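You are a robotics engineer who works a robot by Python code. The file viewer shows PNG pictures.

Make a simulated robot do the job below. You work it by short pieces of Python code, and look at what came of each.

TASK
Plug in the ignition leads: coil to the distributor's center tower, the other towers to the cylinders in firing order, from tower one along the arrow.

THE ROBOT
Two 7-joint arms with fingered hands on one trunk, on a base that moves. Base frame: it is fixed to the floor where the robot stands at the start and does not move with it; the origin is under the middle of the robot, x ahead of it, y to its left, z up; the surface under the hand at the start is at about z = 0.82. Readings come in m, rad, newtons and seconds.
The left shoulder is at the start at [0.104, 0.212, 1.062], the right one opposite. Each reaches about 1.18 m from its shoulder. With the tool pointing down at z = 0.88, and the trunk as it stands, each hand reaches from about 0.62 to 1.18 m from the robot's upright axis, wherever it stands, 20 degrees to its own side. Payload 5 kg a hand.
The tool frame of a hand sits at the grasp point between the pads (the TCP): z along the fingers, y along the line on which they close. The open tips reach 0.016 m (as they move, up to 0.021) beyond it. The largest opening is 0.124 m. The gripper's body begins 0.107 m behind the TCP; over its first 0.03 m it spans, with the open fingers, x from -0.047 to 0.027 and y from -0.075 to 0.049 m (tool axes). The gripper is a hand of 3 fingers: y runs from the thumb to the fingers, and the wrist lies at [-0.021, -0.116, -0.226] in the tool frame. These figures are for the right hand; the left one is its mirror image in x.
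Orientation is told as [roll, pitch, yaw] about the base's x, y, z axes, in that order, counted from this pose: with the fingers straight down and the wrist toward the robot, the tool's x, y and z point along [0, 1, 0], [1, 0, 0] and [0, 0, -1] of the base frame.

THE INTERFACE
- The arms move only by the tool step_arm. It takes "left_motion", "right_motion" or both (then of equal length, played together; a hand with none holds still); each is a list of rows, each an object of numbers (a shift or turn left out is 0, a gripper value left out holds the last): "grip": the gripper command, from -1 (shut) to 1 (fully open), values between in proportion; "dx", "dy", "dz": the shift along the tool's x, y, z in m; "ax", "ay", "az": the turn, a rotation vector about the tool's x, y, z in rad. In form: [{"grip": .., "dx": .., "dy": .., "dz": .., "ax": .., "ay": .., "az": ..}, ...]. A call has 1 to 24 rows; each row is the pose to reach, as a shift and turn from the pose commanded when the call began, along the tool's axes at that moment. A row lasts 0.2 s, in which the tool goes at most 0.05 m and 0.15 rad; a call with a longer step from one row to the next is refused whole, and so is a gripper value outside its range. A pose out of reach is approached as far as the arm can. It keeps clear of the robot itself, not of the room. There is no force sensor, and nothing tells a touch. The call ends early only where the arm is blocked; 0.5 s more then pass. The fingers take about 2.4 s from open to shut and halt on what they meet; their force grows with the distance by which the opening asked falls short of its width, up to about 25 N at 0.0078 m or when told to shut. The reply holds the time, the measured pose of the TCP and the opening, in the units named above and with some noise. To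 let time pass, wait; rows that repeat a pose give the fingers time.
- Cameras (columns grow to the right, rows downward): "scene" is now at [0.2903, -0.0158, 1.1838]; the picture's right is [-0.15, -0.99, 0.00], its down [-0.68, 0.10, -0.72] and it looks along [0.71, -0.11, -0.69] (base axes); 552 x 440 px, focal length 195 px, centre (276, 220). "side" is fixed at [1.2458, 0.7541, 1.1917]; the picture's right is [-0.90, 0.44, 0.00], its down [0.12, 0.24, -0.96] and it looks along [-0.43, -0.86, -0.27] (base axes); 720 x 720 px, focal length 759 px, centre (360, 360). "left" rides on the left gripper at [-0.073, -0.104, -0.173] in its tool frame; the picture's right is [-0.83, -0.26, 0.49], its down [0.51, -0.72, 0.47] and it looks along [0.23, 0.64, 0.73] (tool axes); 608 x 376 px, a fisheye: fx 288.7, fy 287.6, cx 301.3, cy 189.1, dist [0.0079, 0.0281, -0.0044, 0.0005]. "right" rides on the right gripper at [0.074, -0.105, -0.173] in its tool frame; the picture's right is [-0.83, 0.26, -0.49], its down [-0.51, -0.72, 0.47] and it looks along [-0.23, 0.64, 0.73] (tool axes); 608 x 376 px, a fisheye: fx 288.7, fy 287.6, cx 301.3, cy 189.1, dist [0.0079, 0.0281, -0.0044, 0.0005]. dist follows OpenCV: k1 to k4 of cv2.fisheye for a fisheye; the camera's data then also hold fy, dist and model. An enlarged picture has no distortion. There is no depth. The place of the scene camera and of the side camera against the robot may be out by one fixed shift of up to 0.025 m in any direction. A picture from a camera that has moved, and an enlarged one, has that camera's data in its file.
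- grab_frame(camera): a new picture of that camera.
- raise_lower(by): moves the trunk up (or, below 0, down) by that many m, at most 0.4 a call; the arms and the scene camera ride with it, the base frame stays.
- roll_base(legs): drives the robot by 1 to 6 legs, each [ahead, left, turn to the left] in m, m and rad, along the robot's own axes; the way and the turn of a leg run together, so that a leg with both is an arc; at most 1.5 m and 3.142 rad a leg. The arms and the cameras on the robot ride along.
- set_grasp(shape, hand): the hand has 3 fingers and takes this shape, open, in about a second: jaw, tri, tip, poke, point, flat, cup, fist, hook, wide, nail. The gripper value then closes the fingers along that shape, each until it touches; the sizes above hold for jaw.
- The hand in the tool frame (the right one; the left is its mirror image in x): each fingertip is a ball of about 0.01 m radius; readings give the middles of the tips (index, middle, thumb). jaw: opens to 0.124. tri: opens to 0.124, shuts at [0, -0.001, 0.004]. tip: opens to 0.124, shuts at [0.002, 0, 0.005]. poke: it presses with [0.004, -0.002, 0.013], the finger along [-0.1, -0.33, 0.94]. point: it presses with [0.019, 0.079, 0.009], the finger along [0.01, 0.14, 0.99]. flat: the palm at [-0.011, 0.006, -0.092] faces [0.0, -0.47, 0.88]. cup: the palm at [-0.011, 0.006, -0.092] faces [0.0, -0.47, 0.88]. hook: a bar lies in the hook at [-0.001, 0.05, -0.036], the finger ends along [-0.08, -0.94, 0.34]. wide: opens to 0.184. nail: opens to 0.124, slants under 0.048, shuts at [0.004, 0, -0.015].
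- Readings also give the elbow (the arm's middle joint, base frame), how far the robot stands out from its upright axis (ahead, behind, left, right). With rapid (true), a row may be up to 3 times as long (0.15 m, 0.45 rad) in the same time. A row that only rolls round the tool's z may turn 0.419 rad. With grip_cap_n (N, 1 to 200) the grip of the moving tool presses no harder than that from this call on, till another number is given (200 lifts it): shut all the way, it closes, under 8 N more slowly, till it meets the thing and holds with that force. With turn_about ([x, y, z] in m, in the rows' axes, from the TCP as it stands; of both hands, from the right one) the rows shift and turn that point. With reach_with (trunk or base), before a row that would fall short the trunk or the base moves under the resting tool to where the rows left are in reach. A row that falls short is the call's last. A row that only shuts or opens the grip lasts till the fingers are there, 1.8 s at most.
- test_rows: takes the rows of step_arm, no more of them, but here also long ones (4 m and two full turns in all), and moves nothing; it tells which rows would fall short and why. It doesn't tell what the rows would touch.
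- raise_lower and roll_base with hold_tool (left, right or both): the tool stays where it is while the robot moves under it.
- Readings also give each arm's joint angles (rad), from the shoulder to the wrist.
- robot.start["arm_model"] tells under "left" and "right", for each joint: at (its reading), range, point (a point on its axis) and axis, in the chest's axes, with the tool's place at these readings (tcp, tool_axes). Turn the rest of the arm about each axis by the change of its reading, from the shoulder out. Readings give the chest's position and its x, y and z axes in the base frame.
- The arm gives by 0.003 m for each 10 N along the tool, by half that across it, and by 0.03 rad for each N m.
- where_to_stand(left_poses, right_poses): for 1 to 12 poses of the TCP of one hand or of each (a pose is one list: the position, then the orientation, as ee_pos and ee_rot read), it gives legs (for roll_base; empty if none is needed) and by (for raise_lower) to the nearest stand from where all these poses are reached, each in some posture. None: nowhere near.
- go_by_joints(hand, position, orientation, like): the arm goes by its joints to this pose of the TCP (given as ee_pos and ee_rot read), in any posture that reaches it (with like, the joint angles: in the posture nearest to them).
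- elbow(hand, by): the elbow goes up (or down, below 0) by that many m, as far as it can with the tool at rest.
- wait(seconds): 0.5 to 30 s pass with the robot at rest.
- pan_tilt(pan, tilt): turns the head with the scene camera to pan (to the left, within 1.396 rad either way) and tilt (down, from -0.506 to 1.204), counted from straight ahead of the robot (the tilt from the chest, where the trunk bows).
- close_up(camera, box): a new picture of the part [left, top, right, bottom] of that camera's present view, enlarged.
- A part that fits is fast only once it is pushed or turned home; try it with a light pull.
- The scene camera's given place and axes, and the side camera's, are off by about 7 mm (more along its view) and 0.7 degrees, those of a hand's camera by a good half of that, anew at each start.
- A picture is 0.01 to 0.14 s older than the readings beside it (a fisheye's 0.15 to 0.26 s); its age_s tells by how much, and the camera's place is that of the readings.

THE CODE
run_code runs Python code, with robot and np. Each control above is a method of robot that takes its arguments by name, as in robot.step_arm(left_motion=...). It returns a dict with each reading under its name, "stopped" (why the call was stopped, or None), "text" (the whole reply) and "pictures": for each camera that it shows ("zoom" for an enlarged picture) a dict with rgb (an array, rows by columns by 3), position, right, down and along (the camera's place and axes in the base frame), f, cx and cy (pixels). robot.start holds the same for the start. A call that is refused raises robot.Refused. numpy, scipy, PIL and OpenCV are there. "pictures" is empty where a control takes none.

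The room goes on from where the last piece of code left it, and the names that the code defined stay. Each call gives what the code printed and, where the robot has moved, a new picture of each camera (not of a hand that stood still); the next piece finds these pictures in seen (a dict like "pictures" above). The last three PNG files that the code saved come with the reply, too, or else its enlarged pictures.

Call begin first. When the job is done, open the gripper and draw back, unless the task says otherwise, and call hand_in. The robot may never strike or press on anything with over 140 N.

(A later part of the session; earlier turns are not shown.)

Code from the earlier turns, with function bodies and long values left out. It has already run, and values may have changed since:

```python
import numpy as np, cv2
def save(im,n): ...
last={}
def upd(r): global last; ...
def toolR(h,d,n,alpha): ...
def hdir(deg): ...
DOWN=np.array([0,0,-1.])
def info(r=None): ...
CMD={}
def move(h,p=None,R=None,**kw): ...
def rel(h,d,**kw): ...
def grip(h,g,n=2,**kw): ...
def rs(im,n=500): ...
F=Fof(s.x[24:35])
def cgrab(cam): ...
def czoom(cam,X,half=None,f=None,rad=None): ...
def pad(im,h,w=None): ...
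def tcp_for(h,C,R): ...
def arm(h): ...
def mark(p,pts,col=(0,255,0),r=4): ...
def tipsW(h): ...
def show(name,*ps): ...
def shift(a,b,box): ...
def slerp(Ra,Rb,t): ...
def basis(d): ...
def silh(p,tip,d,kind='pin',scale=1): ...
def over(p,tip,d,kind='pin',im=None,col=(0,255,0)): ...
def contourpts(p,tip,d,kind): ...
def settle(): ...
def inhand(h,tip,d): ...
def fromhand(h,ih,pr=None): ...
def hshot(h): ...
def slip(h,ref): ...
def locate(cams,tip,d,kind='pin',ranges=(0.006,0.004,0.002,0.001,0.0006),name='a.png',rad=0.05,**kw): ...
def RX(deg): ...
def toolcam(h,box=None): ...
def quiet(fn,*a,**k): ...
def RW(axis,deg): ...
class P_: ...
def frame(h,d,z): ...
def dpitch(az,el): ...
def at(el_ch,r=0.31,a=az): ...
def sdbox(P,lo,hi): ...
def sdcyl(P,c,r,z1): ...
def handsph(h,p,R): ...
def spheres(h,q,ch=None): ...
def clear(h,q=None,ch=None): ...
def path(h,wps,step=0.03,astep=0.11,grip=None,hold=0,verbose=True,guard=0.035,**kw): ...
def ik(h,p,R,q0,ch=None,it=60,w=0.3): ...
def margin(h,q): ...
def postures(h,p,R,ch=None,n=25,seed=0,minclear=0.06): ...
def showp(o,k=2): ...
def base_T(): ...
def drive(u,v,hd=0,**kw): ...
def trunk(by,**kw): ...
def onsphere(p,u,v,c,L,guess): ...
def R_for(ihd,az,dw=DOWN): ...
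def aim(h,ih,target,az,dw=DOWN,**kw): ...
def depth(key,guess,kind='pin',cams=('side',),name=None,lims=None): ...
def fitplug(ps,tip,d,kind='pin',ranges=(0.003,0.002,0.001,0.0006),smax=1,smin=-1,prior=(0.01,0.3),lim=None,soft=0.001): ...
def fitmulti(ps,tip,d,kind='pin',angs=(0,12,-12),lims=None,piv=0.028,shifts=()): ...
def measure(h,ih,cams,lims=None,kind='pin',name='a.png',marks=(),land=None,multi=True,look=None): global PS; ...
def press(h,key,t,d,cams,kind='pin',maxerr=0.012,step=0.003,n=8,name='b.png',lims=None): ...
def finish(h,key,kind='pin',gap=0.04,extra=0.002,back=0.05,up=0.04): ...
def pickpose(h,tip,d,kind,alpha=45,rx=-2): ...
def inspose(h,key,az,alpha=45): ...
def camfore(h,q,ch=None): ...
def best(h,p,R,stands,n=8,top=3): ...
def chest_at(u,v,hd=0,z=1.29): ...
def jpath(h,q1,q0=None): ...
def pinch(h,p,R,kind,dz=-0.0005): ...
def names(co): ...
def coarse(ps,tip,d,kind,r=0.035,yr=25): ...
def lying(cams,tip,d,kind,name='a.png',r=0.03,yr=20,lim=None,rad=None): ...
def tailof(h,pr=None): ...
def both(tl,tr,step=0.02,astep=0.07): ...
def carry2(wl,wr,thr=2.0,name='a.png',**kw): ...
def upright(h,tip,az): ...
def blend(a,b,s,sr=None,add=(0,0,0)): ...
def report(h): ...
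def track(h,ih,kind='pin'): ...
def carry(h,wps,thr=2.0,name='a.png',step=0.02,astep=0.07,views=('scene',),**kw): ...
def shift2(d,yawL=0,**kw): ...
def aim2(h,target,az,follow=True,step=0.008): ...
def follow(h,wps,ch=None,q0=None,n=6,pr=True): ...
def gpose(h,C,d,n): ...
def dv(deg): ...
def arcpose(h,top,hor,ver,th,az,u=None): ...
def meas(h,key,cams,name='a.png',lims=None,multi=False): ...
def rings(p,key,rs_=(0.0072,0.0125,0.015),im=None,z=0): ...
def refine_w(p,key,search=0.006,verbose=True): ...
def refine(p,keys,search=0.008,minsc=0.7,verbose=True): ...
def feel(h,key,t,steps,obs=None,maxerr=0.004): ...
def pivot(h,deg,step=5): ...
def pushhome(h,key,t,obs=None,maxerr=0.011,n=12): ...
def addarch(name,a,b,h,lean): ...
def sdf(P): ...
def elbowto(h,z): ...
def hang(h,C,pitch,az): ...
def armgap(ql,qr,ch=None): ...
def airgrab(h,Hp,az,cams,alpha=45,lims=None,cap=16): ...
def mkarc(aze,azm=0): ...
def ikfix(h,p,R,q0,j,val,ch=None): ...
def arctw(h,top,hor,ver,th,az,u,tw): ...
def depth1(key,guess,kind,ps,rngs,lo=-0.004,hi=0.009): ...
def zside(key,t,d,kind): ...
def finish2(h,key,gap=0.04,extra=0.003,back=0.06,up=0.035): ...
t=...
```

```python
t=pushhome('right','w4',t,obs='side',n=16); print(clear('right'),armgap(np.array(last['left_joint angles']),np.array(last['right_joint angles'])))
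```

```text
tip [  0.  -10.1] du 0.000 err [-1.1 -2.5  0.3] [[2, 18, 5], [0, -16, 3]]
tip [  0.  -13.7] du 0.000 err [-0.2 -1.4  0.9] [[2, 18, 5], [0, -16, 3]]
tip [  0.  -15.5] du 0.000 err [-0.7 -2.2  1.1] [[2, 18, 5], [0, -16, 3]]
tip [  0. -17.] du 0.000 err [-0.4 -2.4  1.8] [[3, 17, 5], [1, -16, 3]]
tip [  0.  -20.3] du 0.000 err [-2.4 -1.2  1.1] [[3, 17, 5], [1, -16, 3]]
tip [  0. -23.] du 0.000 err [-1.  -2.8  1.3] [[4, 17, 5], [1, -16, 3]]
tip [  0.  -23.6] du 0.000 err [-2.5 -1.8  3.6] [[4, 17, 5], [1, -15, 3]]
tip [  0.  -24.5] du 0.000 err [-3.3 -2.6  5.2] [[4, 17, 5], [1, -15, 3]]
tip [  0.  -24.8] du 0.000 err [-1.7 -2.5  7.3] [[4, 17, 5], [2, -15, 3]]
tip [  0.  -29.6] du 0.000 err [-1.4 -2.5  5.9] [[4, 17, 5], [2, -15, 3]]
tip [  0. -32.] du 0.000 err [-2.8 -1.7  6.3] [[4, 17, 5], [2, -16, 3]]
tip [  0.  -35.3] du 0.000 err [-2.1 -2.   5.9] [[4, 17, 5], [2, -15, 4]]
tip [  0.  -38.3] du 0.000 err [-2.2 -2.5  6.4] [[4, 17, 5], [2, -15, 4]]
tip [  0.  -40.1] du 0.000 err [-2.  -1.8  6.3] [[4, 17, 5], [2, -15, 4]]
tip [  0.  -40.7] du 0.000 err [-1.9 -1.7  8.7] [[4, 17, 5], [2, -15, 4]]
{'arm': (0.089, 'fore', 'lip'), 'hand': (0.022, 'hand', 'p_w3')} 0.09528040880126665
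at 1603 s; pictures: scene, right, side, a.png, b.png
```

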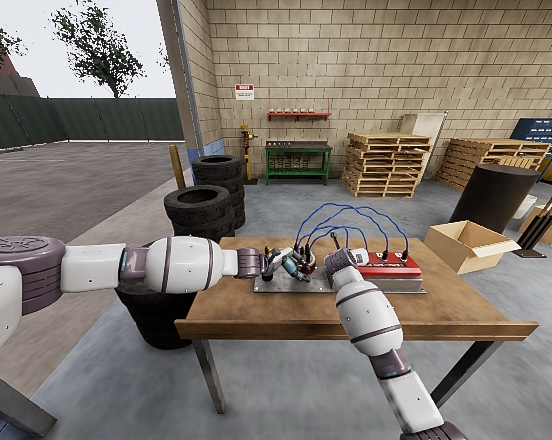

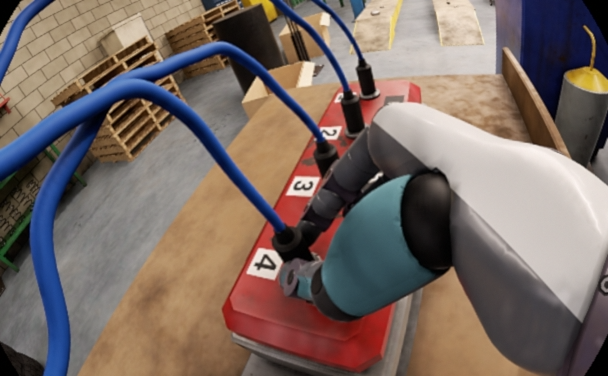

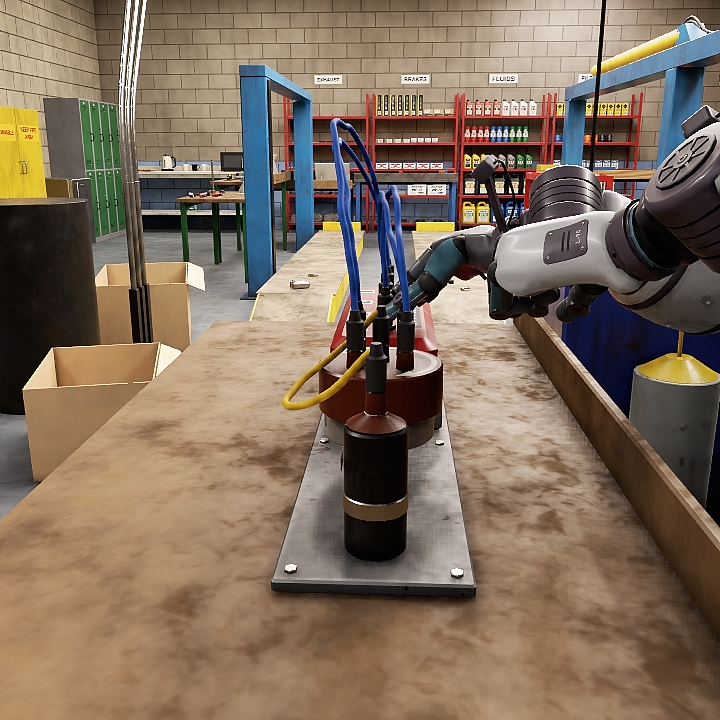

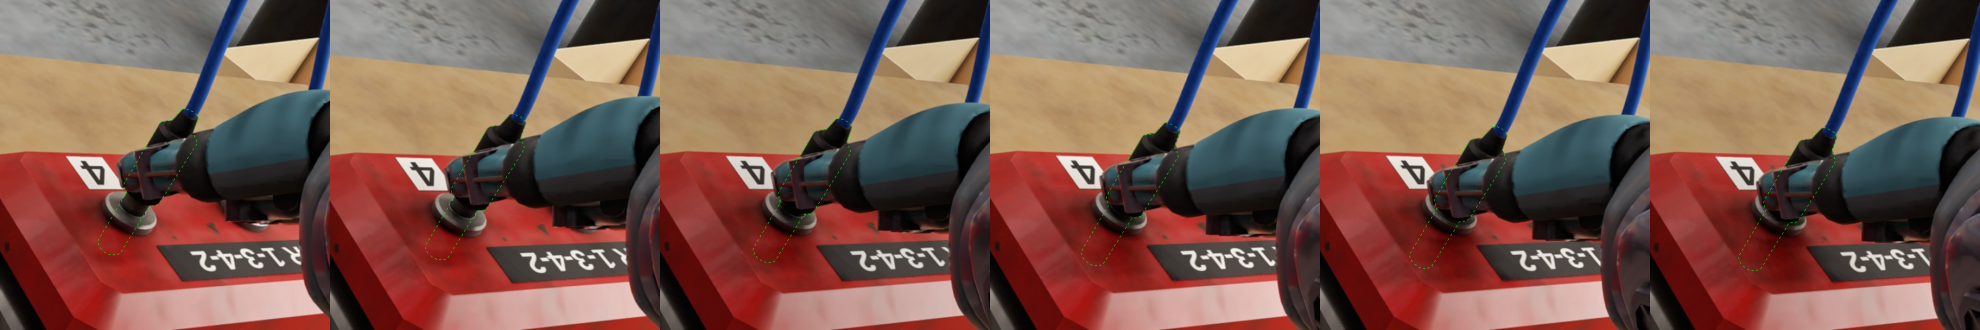

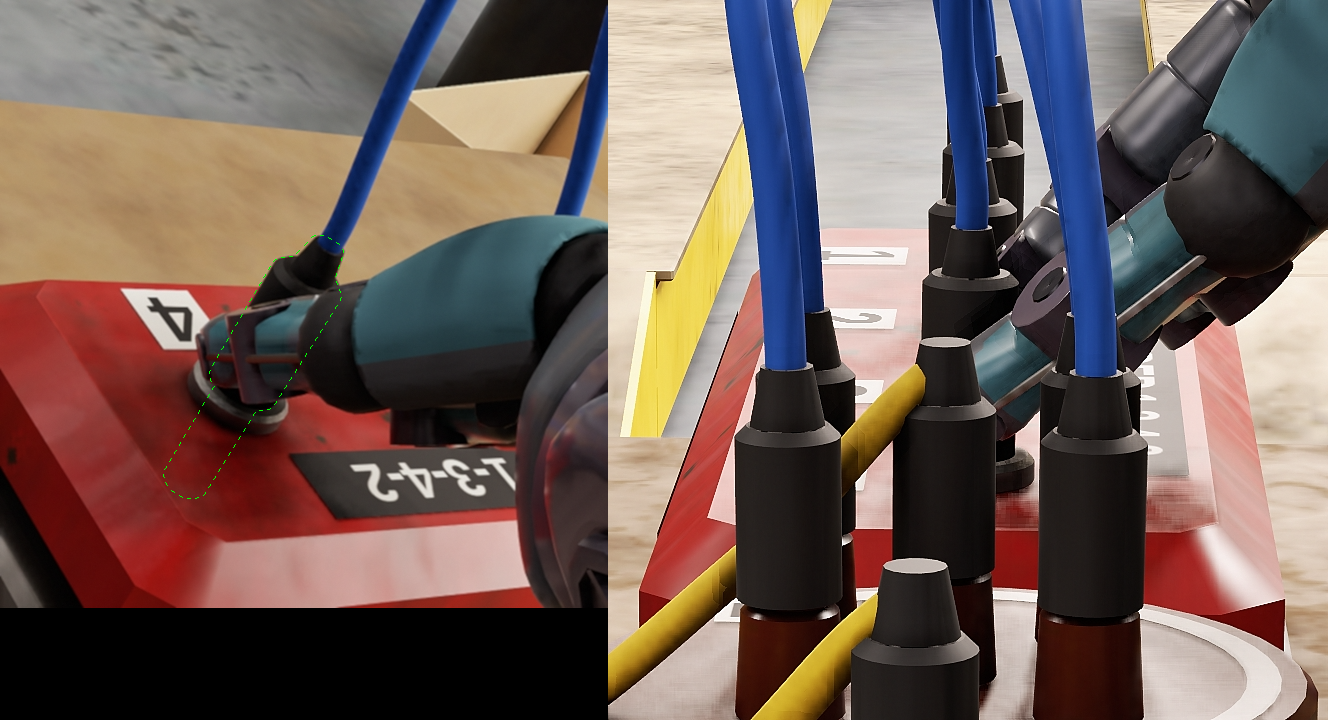

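```python
finish2('right','w4',gap=0.036,extra=0.001); addarch('arch4','t3','w4',0.13,0.0); info()
```

```text
gap 0.037 tips [[0.0015, 0.0276, 0.0047], [-0.0129, -0.0055, -0.0584], [0.0003, -0.0289, 0.0037]] None
right at [0.6458 0.3039 1.0794] err mm [-1.6 -1.9 -1. ] gap 0.037 q [0.53, 0.26, -0.2, 1.92, -0.43, -1.58, 1.84] {'arm': (0.172, 'fore', 'lip'), 'hand': (0.095, 'hand', 'arch2')}
pressed, pulled (depth, arm give), free: [(np.float64(40.7), np.float64(9.4)), (np.float64(38.9), np.float64(0.3)), np.float64(41.0)]
left p [0.5721 0.509  1.0191] z [-0.108 -0.778 -0.619] x [ 0.087  0.613 -0.785] gap 0.032 tip elbow [0.278 1.076 1.294] 
   q [1.515, 0.618, -1.831, 1.716, -2.515, 0.251, -1.201] tips [[-0.0013, 0.0249, 0.0052], [0.0126, -0.0051, -0.0569], [-0.0004, -0.0263, 0.0026]]
right p [0.6457 0.304  1.0794] z [ 0.746  0.067 -0.663] x [0.66  0.058 0.749] gap 0.037 tip elbow [0.108 0.284 0.966] 
   q [0.532, 0.26, -0.202, 1.915, -0.429, -1.576, 1.84] tips [[0.0015, 0.0276, 0.0047], [-0.0127, -0.0052, -0.0567], [0.0003, -0.0289, 0.0037]]
base [-0.1201  0.6117] 0.013 chest [-0.1368  0.6092  1.3799] trunk [-0.561, 0.002] stopped None t 1612.2
at 1612 s; pictures: scene, right, side, a.png
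```

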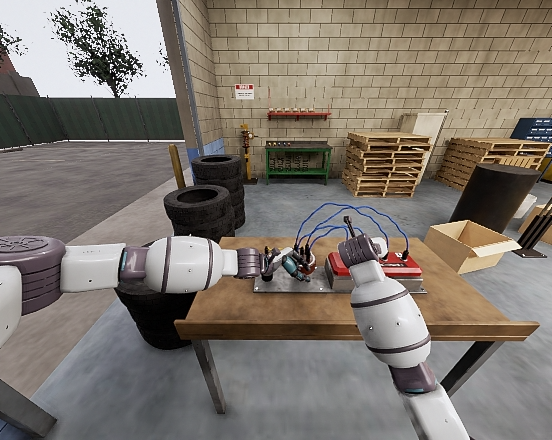

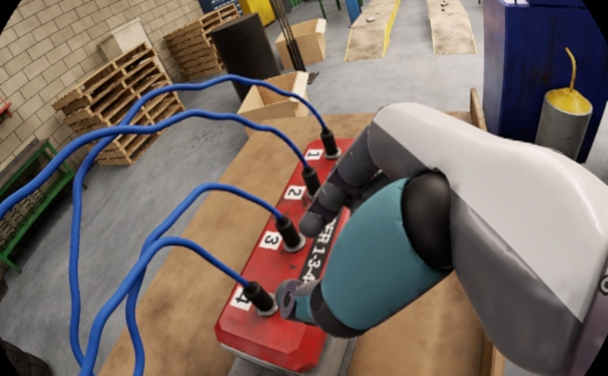

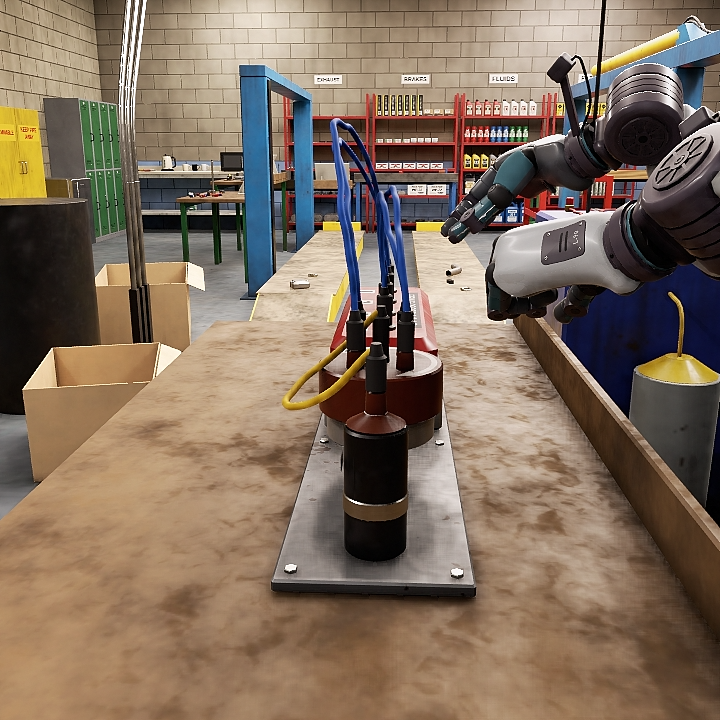

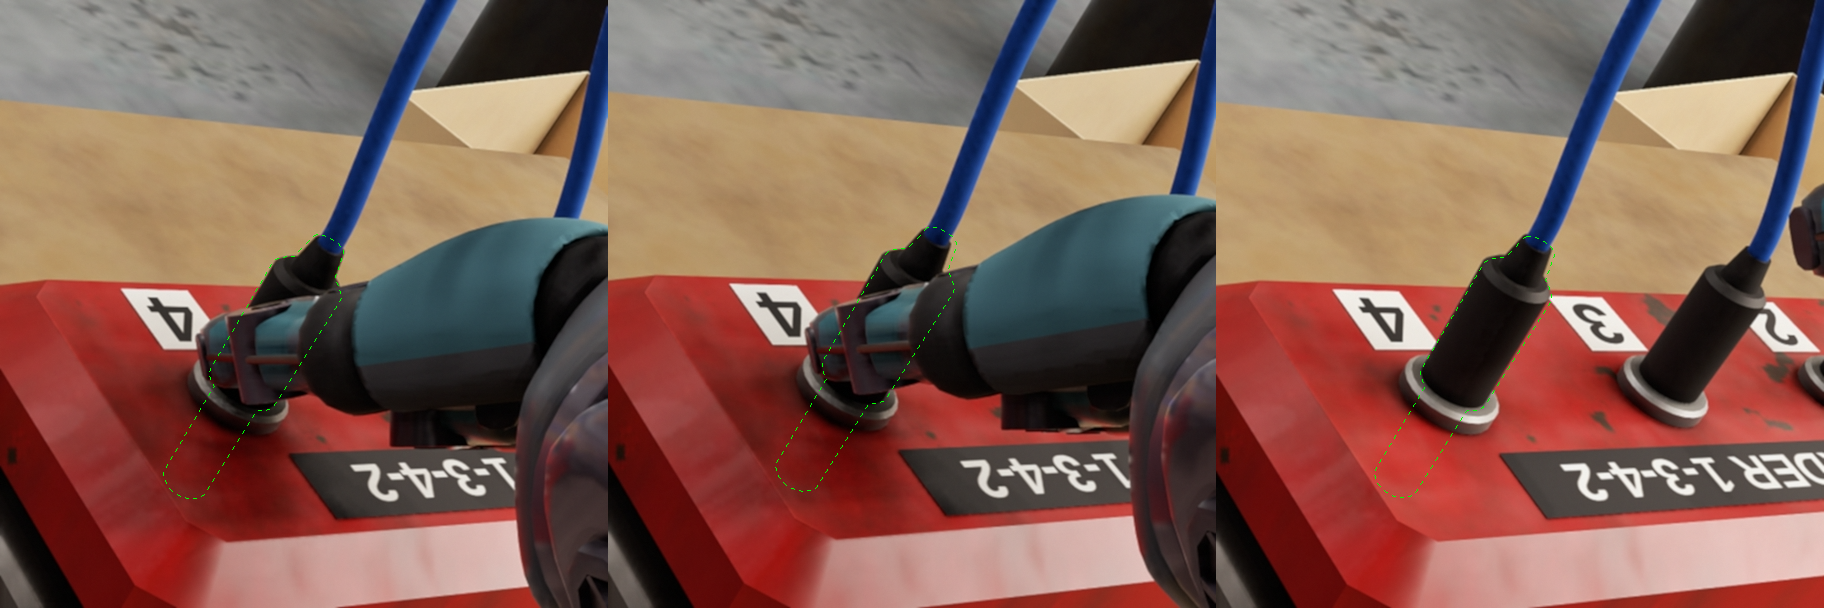

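```python
path('right',[(np.array([0.58,0.15,1.20]),CMD['right'][1]),(np.array([0.55,-0.02,1.28]),CMD['right'][1])],step=0.03); settle()
ims=[]
for k in ['w4','w3','w2','w1']:
    p=refine_w(czoom('left',F[k]+[0,0,0.025],rad=0.05),k,verbose=False); s_=czoom('side',F[k]+[0,0,0.035],rad=0.05)
    g=depth1(k,0.038,'stem',[p],[[(0.036,0.048),(0.074,0.091)]]); g2=depth1(k,0.038,'stem',[s_],[[(0.074,0.091)]])
    print(k,'left %.1f side %.1f'%(g*1000,g2*1000)); ims.append(rs(over(p,F[k]-[0,0,g],DOWN,'stem'),490))
save(np.hstack(ims),'a.png')
for k in ['coil','ctr','t1','t2','t3','t4']:
    s_=czoom('side',F[k]+[0,0,0.02],rad=0.05); print(k,'%.1f'%(depth1(k,0.011,'pin',[s_],[[(0.04,0.055)]])*1000))
show('b.png',czoom('side',F['ctr']+[0,0,0.01],rad=0.06),czoom('side',F['w3']+[0,0,0.04],rad=0.06))
```

```text
right at [ 0.5493 -0.0224  1.2806] err mm [-0.7 -2.4  0.6] gap 0.037 q [0.6, 0.65, 0.35, 1.97, 0.13, -1.66, 1.44] {'arm': (0.315, 'upper', 'lip'), 'hand': (0.332, 'hand', 'arch1')}
w4 left 40.9 side 41.5
w3 left 40.9 side 40.0
w2 left 40.3 side 40.9
w1 left 41.8 side 43.0
coil 13.9
ctr 13.9
t1 15.1
t2 14.2
t3 15.7
t4 13.3
at 1617 s; pictures: scene, right, side, a.png, b.png
```

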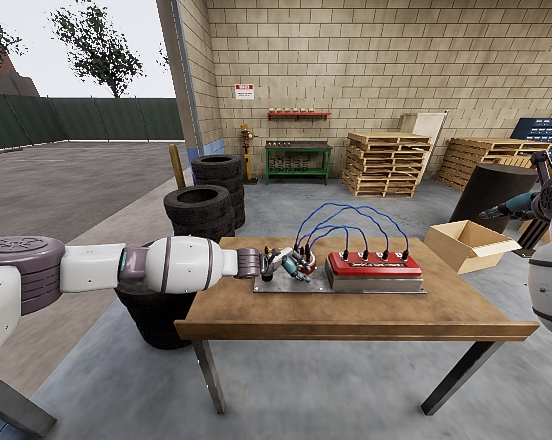

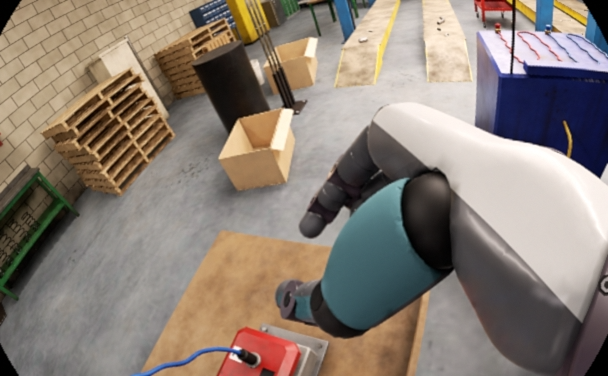

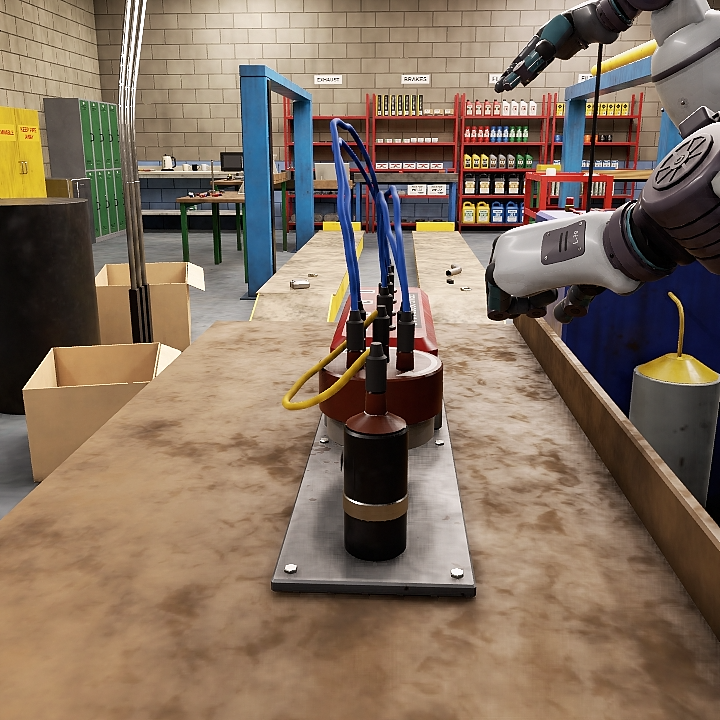

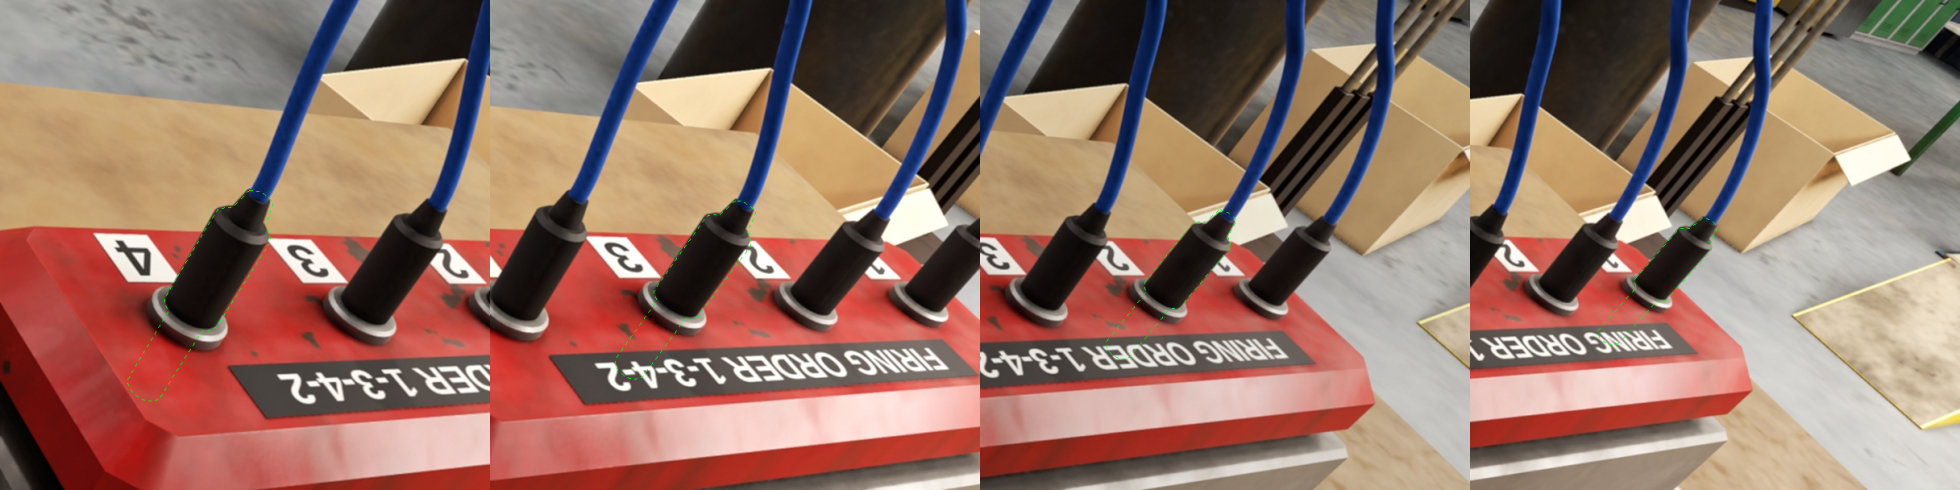

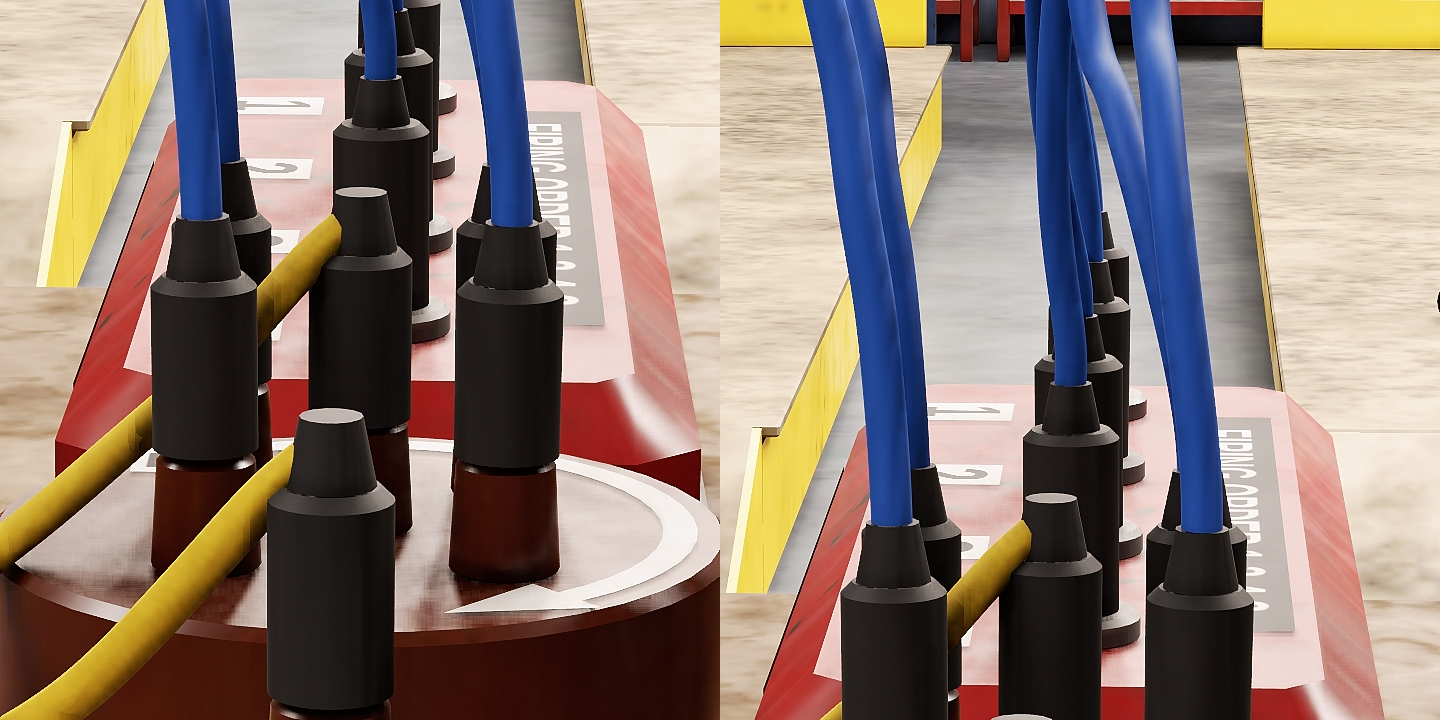

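```python
path('left',[(np.array([0.56,0.56,1.12]),CMD['left'][1]),(np.array([0.56,0.66,1.25]),toolR('left',DOWN,hdir(-80),50))],step=0.03); settle()
ov=czoom('left',F['ctr']+[0,0,0.0],rad=0.10)
move('left',np.array([0.50,0.85,1.30]),step=0.04)
grip('left',1,grip_cap_n=200); grip('right',1,grip_cap_n=200)
drive(-0.25,0.42)
upd(robot.wait(seconds=10))
show('a.png',ov,czoom('scene',[0.735,0.35,1.05],rad=0.36))
show('b.png',czoom('scene',[0.735,0.56,0.99],half=28),czoom('scene',[0.735,0.175,0.99],half=40),czoom('side',F['ctr']+[0,0,0.01],rad=0.08))
for k in ['coil','ctr','t1','t2','t3','t4']:
    print(k,'%.1f'%(depth1(k,0.011,'pin',[czoom('side',F[k]+[0,0,0.02],rad=0.05)],[[(0.04,0.055)]])*1000),end='; ')
for k in ['w1','w2','w3','w4']:
    print(k,'%.1f'%(depth1(k,0.038,'stem',[czoom('side',F[k]+[0,0,0.035],rad=0.05)],[[(0.074,0.091)]])*1000),end='; ')
print(); print(clear('left'),clear('right')); info()
```

```text
left at [0.558  0.6594 1.2473] err mm [-2.  -0.6 -2.7] gap 0.032 q [2.09, 0.87, -1.99, 2.06, -2.14, 0.68, -1.19] {'arm': (0.461, 'fore', 'lip'), 'hand': (0.26, 'hand', 'arch4')}
left at [0.499  0.8493 1.2996] err mm [-1.  -0.7 -0.4] gap 0.032 q [2.32, 1.29, -2.07, 2.13, -1.7, 0.69, -1.8] {'arm': (0.52, 'fore', 'lip'), 'hand': (0.398, 'hand', 'p_coil')}
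gap 0.1192 tips [[0.0005, 0.0715, 0.0024], [0.0126, -0.0051, -0.0569], [-0.0005, -0.0721, 0.0018]] None
gap 0.1185 tips [[0.0014, 0.0707, 0.0035], [-0.0127, -0.0052, -0.0567], [0.0003, -0.0717, 0.0024]] None
base (array([-0.2505,  0.419 ]), 0.017000000000000015) None
coil 13.9; ctr 13.9; t1 15.1; t2 14.5; t3 15.7; t4 13.3; w1 43.0; w2 40.3; w3 40.0; w4 41.5; 
{'arm': (0.56, 'fore', 'lip'), 'hand': (0.394, 'hand', 'arch4')} {'arm': (0.411, 'fore', 'lip'), 'hand': (0.393, 'hand', 'lip')}
left p [0.3725 0.6591 1.3007] z [ 0.109 -0.632 -0.767] x [-0.134  0.756 -0.641] gap 0.1192 tip elbow [-0.109  1.084  1.458] 
   q [2.316, 1.286, -2.073, 2.128, -1.696, 0.691, -1.796] tips [[0.0005, 0.0715, 0.0024], [0.0126, -0.0051, -0.0569], [-0.0017, -0.0714, 0.0026]]
right p [ 0.4209 -0.2116  1.2795] z [ 0.746  0.067 -0.663] x [0.66  0.058 0.749] gap 0.1185 tip elbow [-0.035 -0.085  1.058] 
   q [0.602, 0.646, 0.349, 1.974, 0.126, -1.658, 1.435] tips [[0.0014, 0.0707, 0.0035], [-0.0127, -0.0052, -0.0567], [0.0003, -0.0717, 0.0024]]
base [-0.2504  0.4191] 0.017 chest [-0.2613  0.4208  1.3789] trunk [-0.56, 0.003] stopped None t 1645.2
at 1645 s; pictures: scene, right, left, side, a.png, b.png
```

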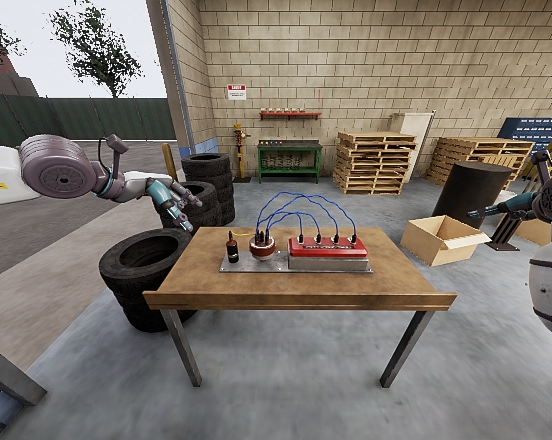

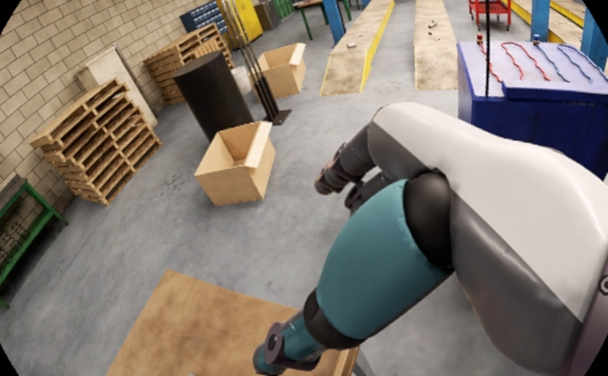

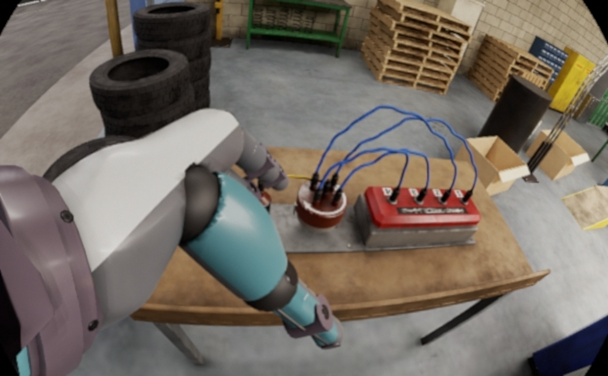

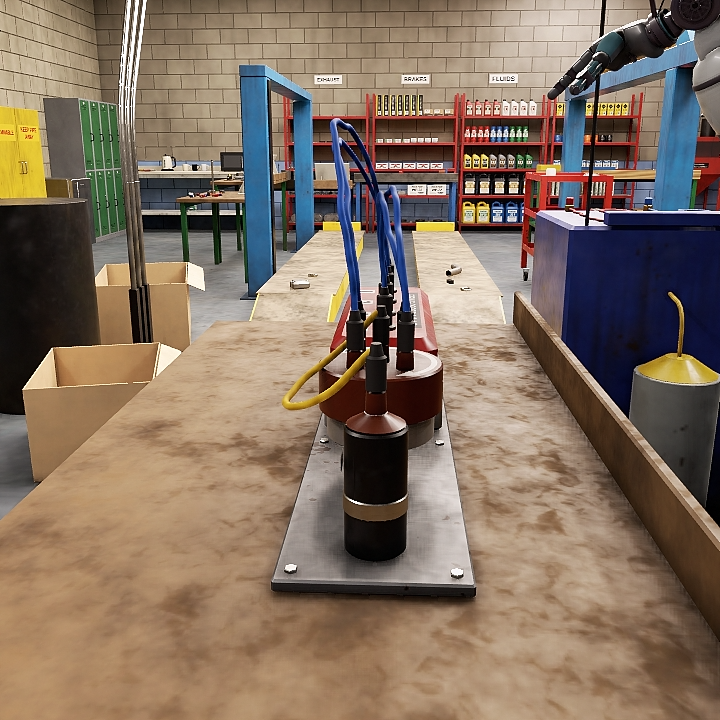

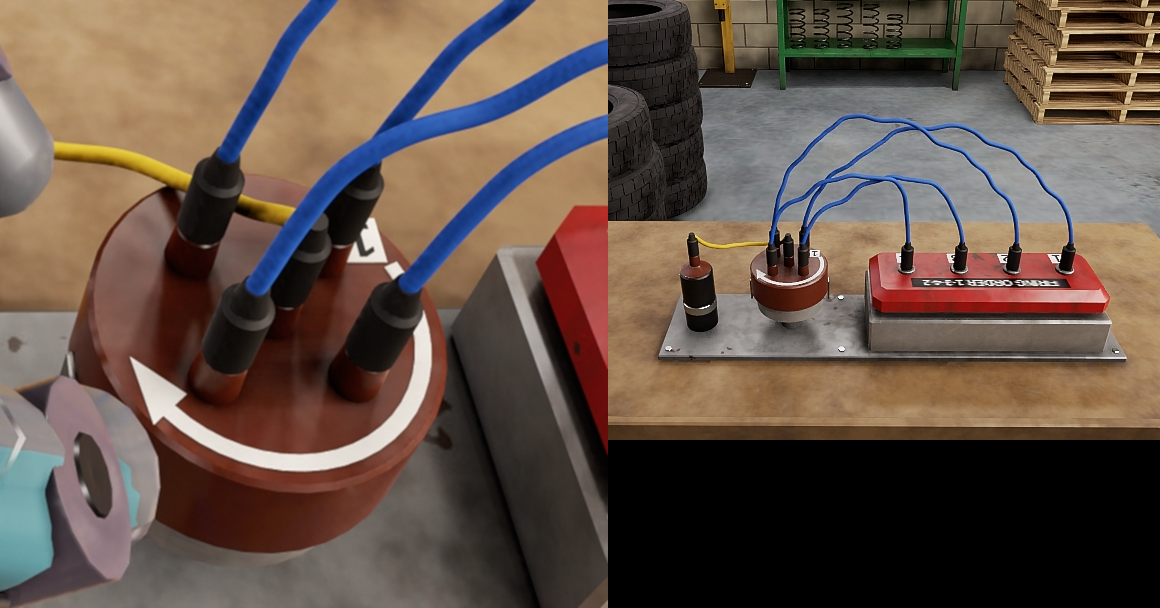

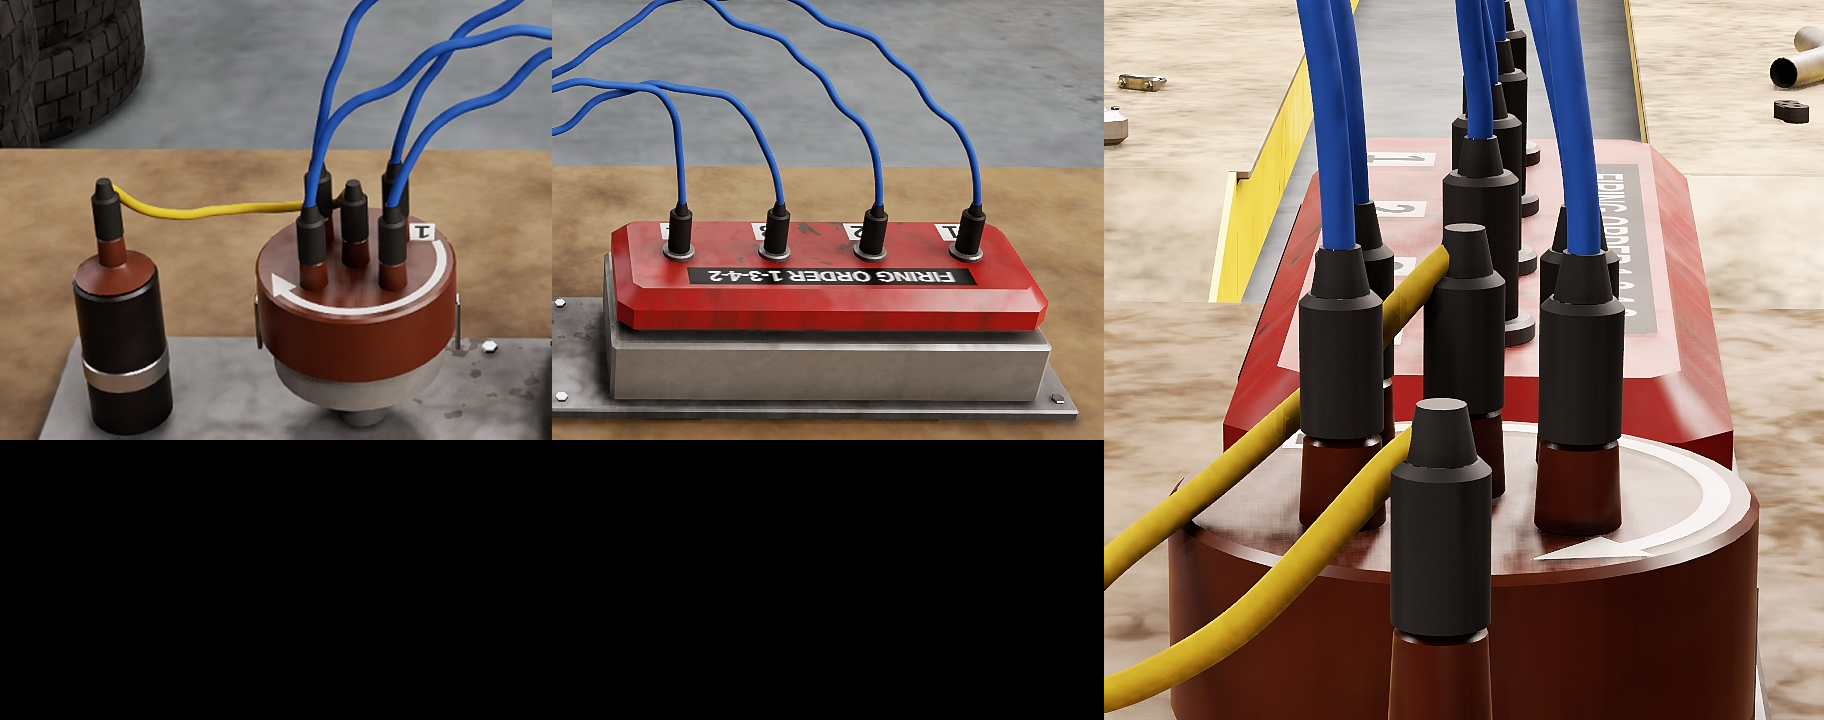

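Request:
hand_in()

```text
Handed in.
```

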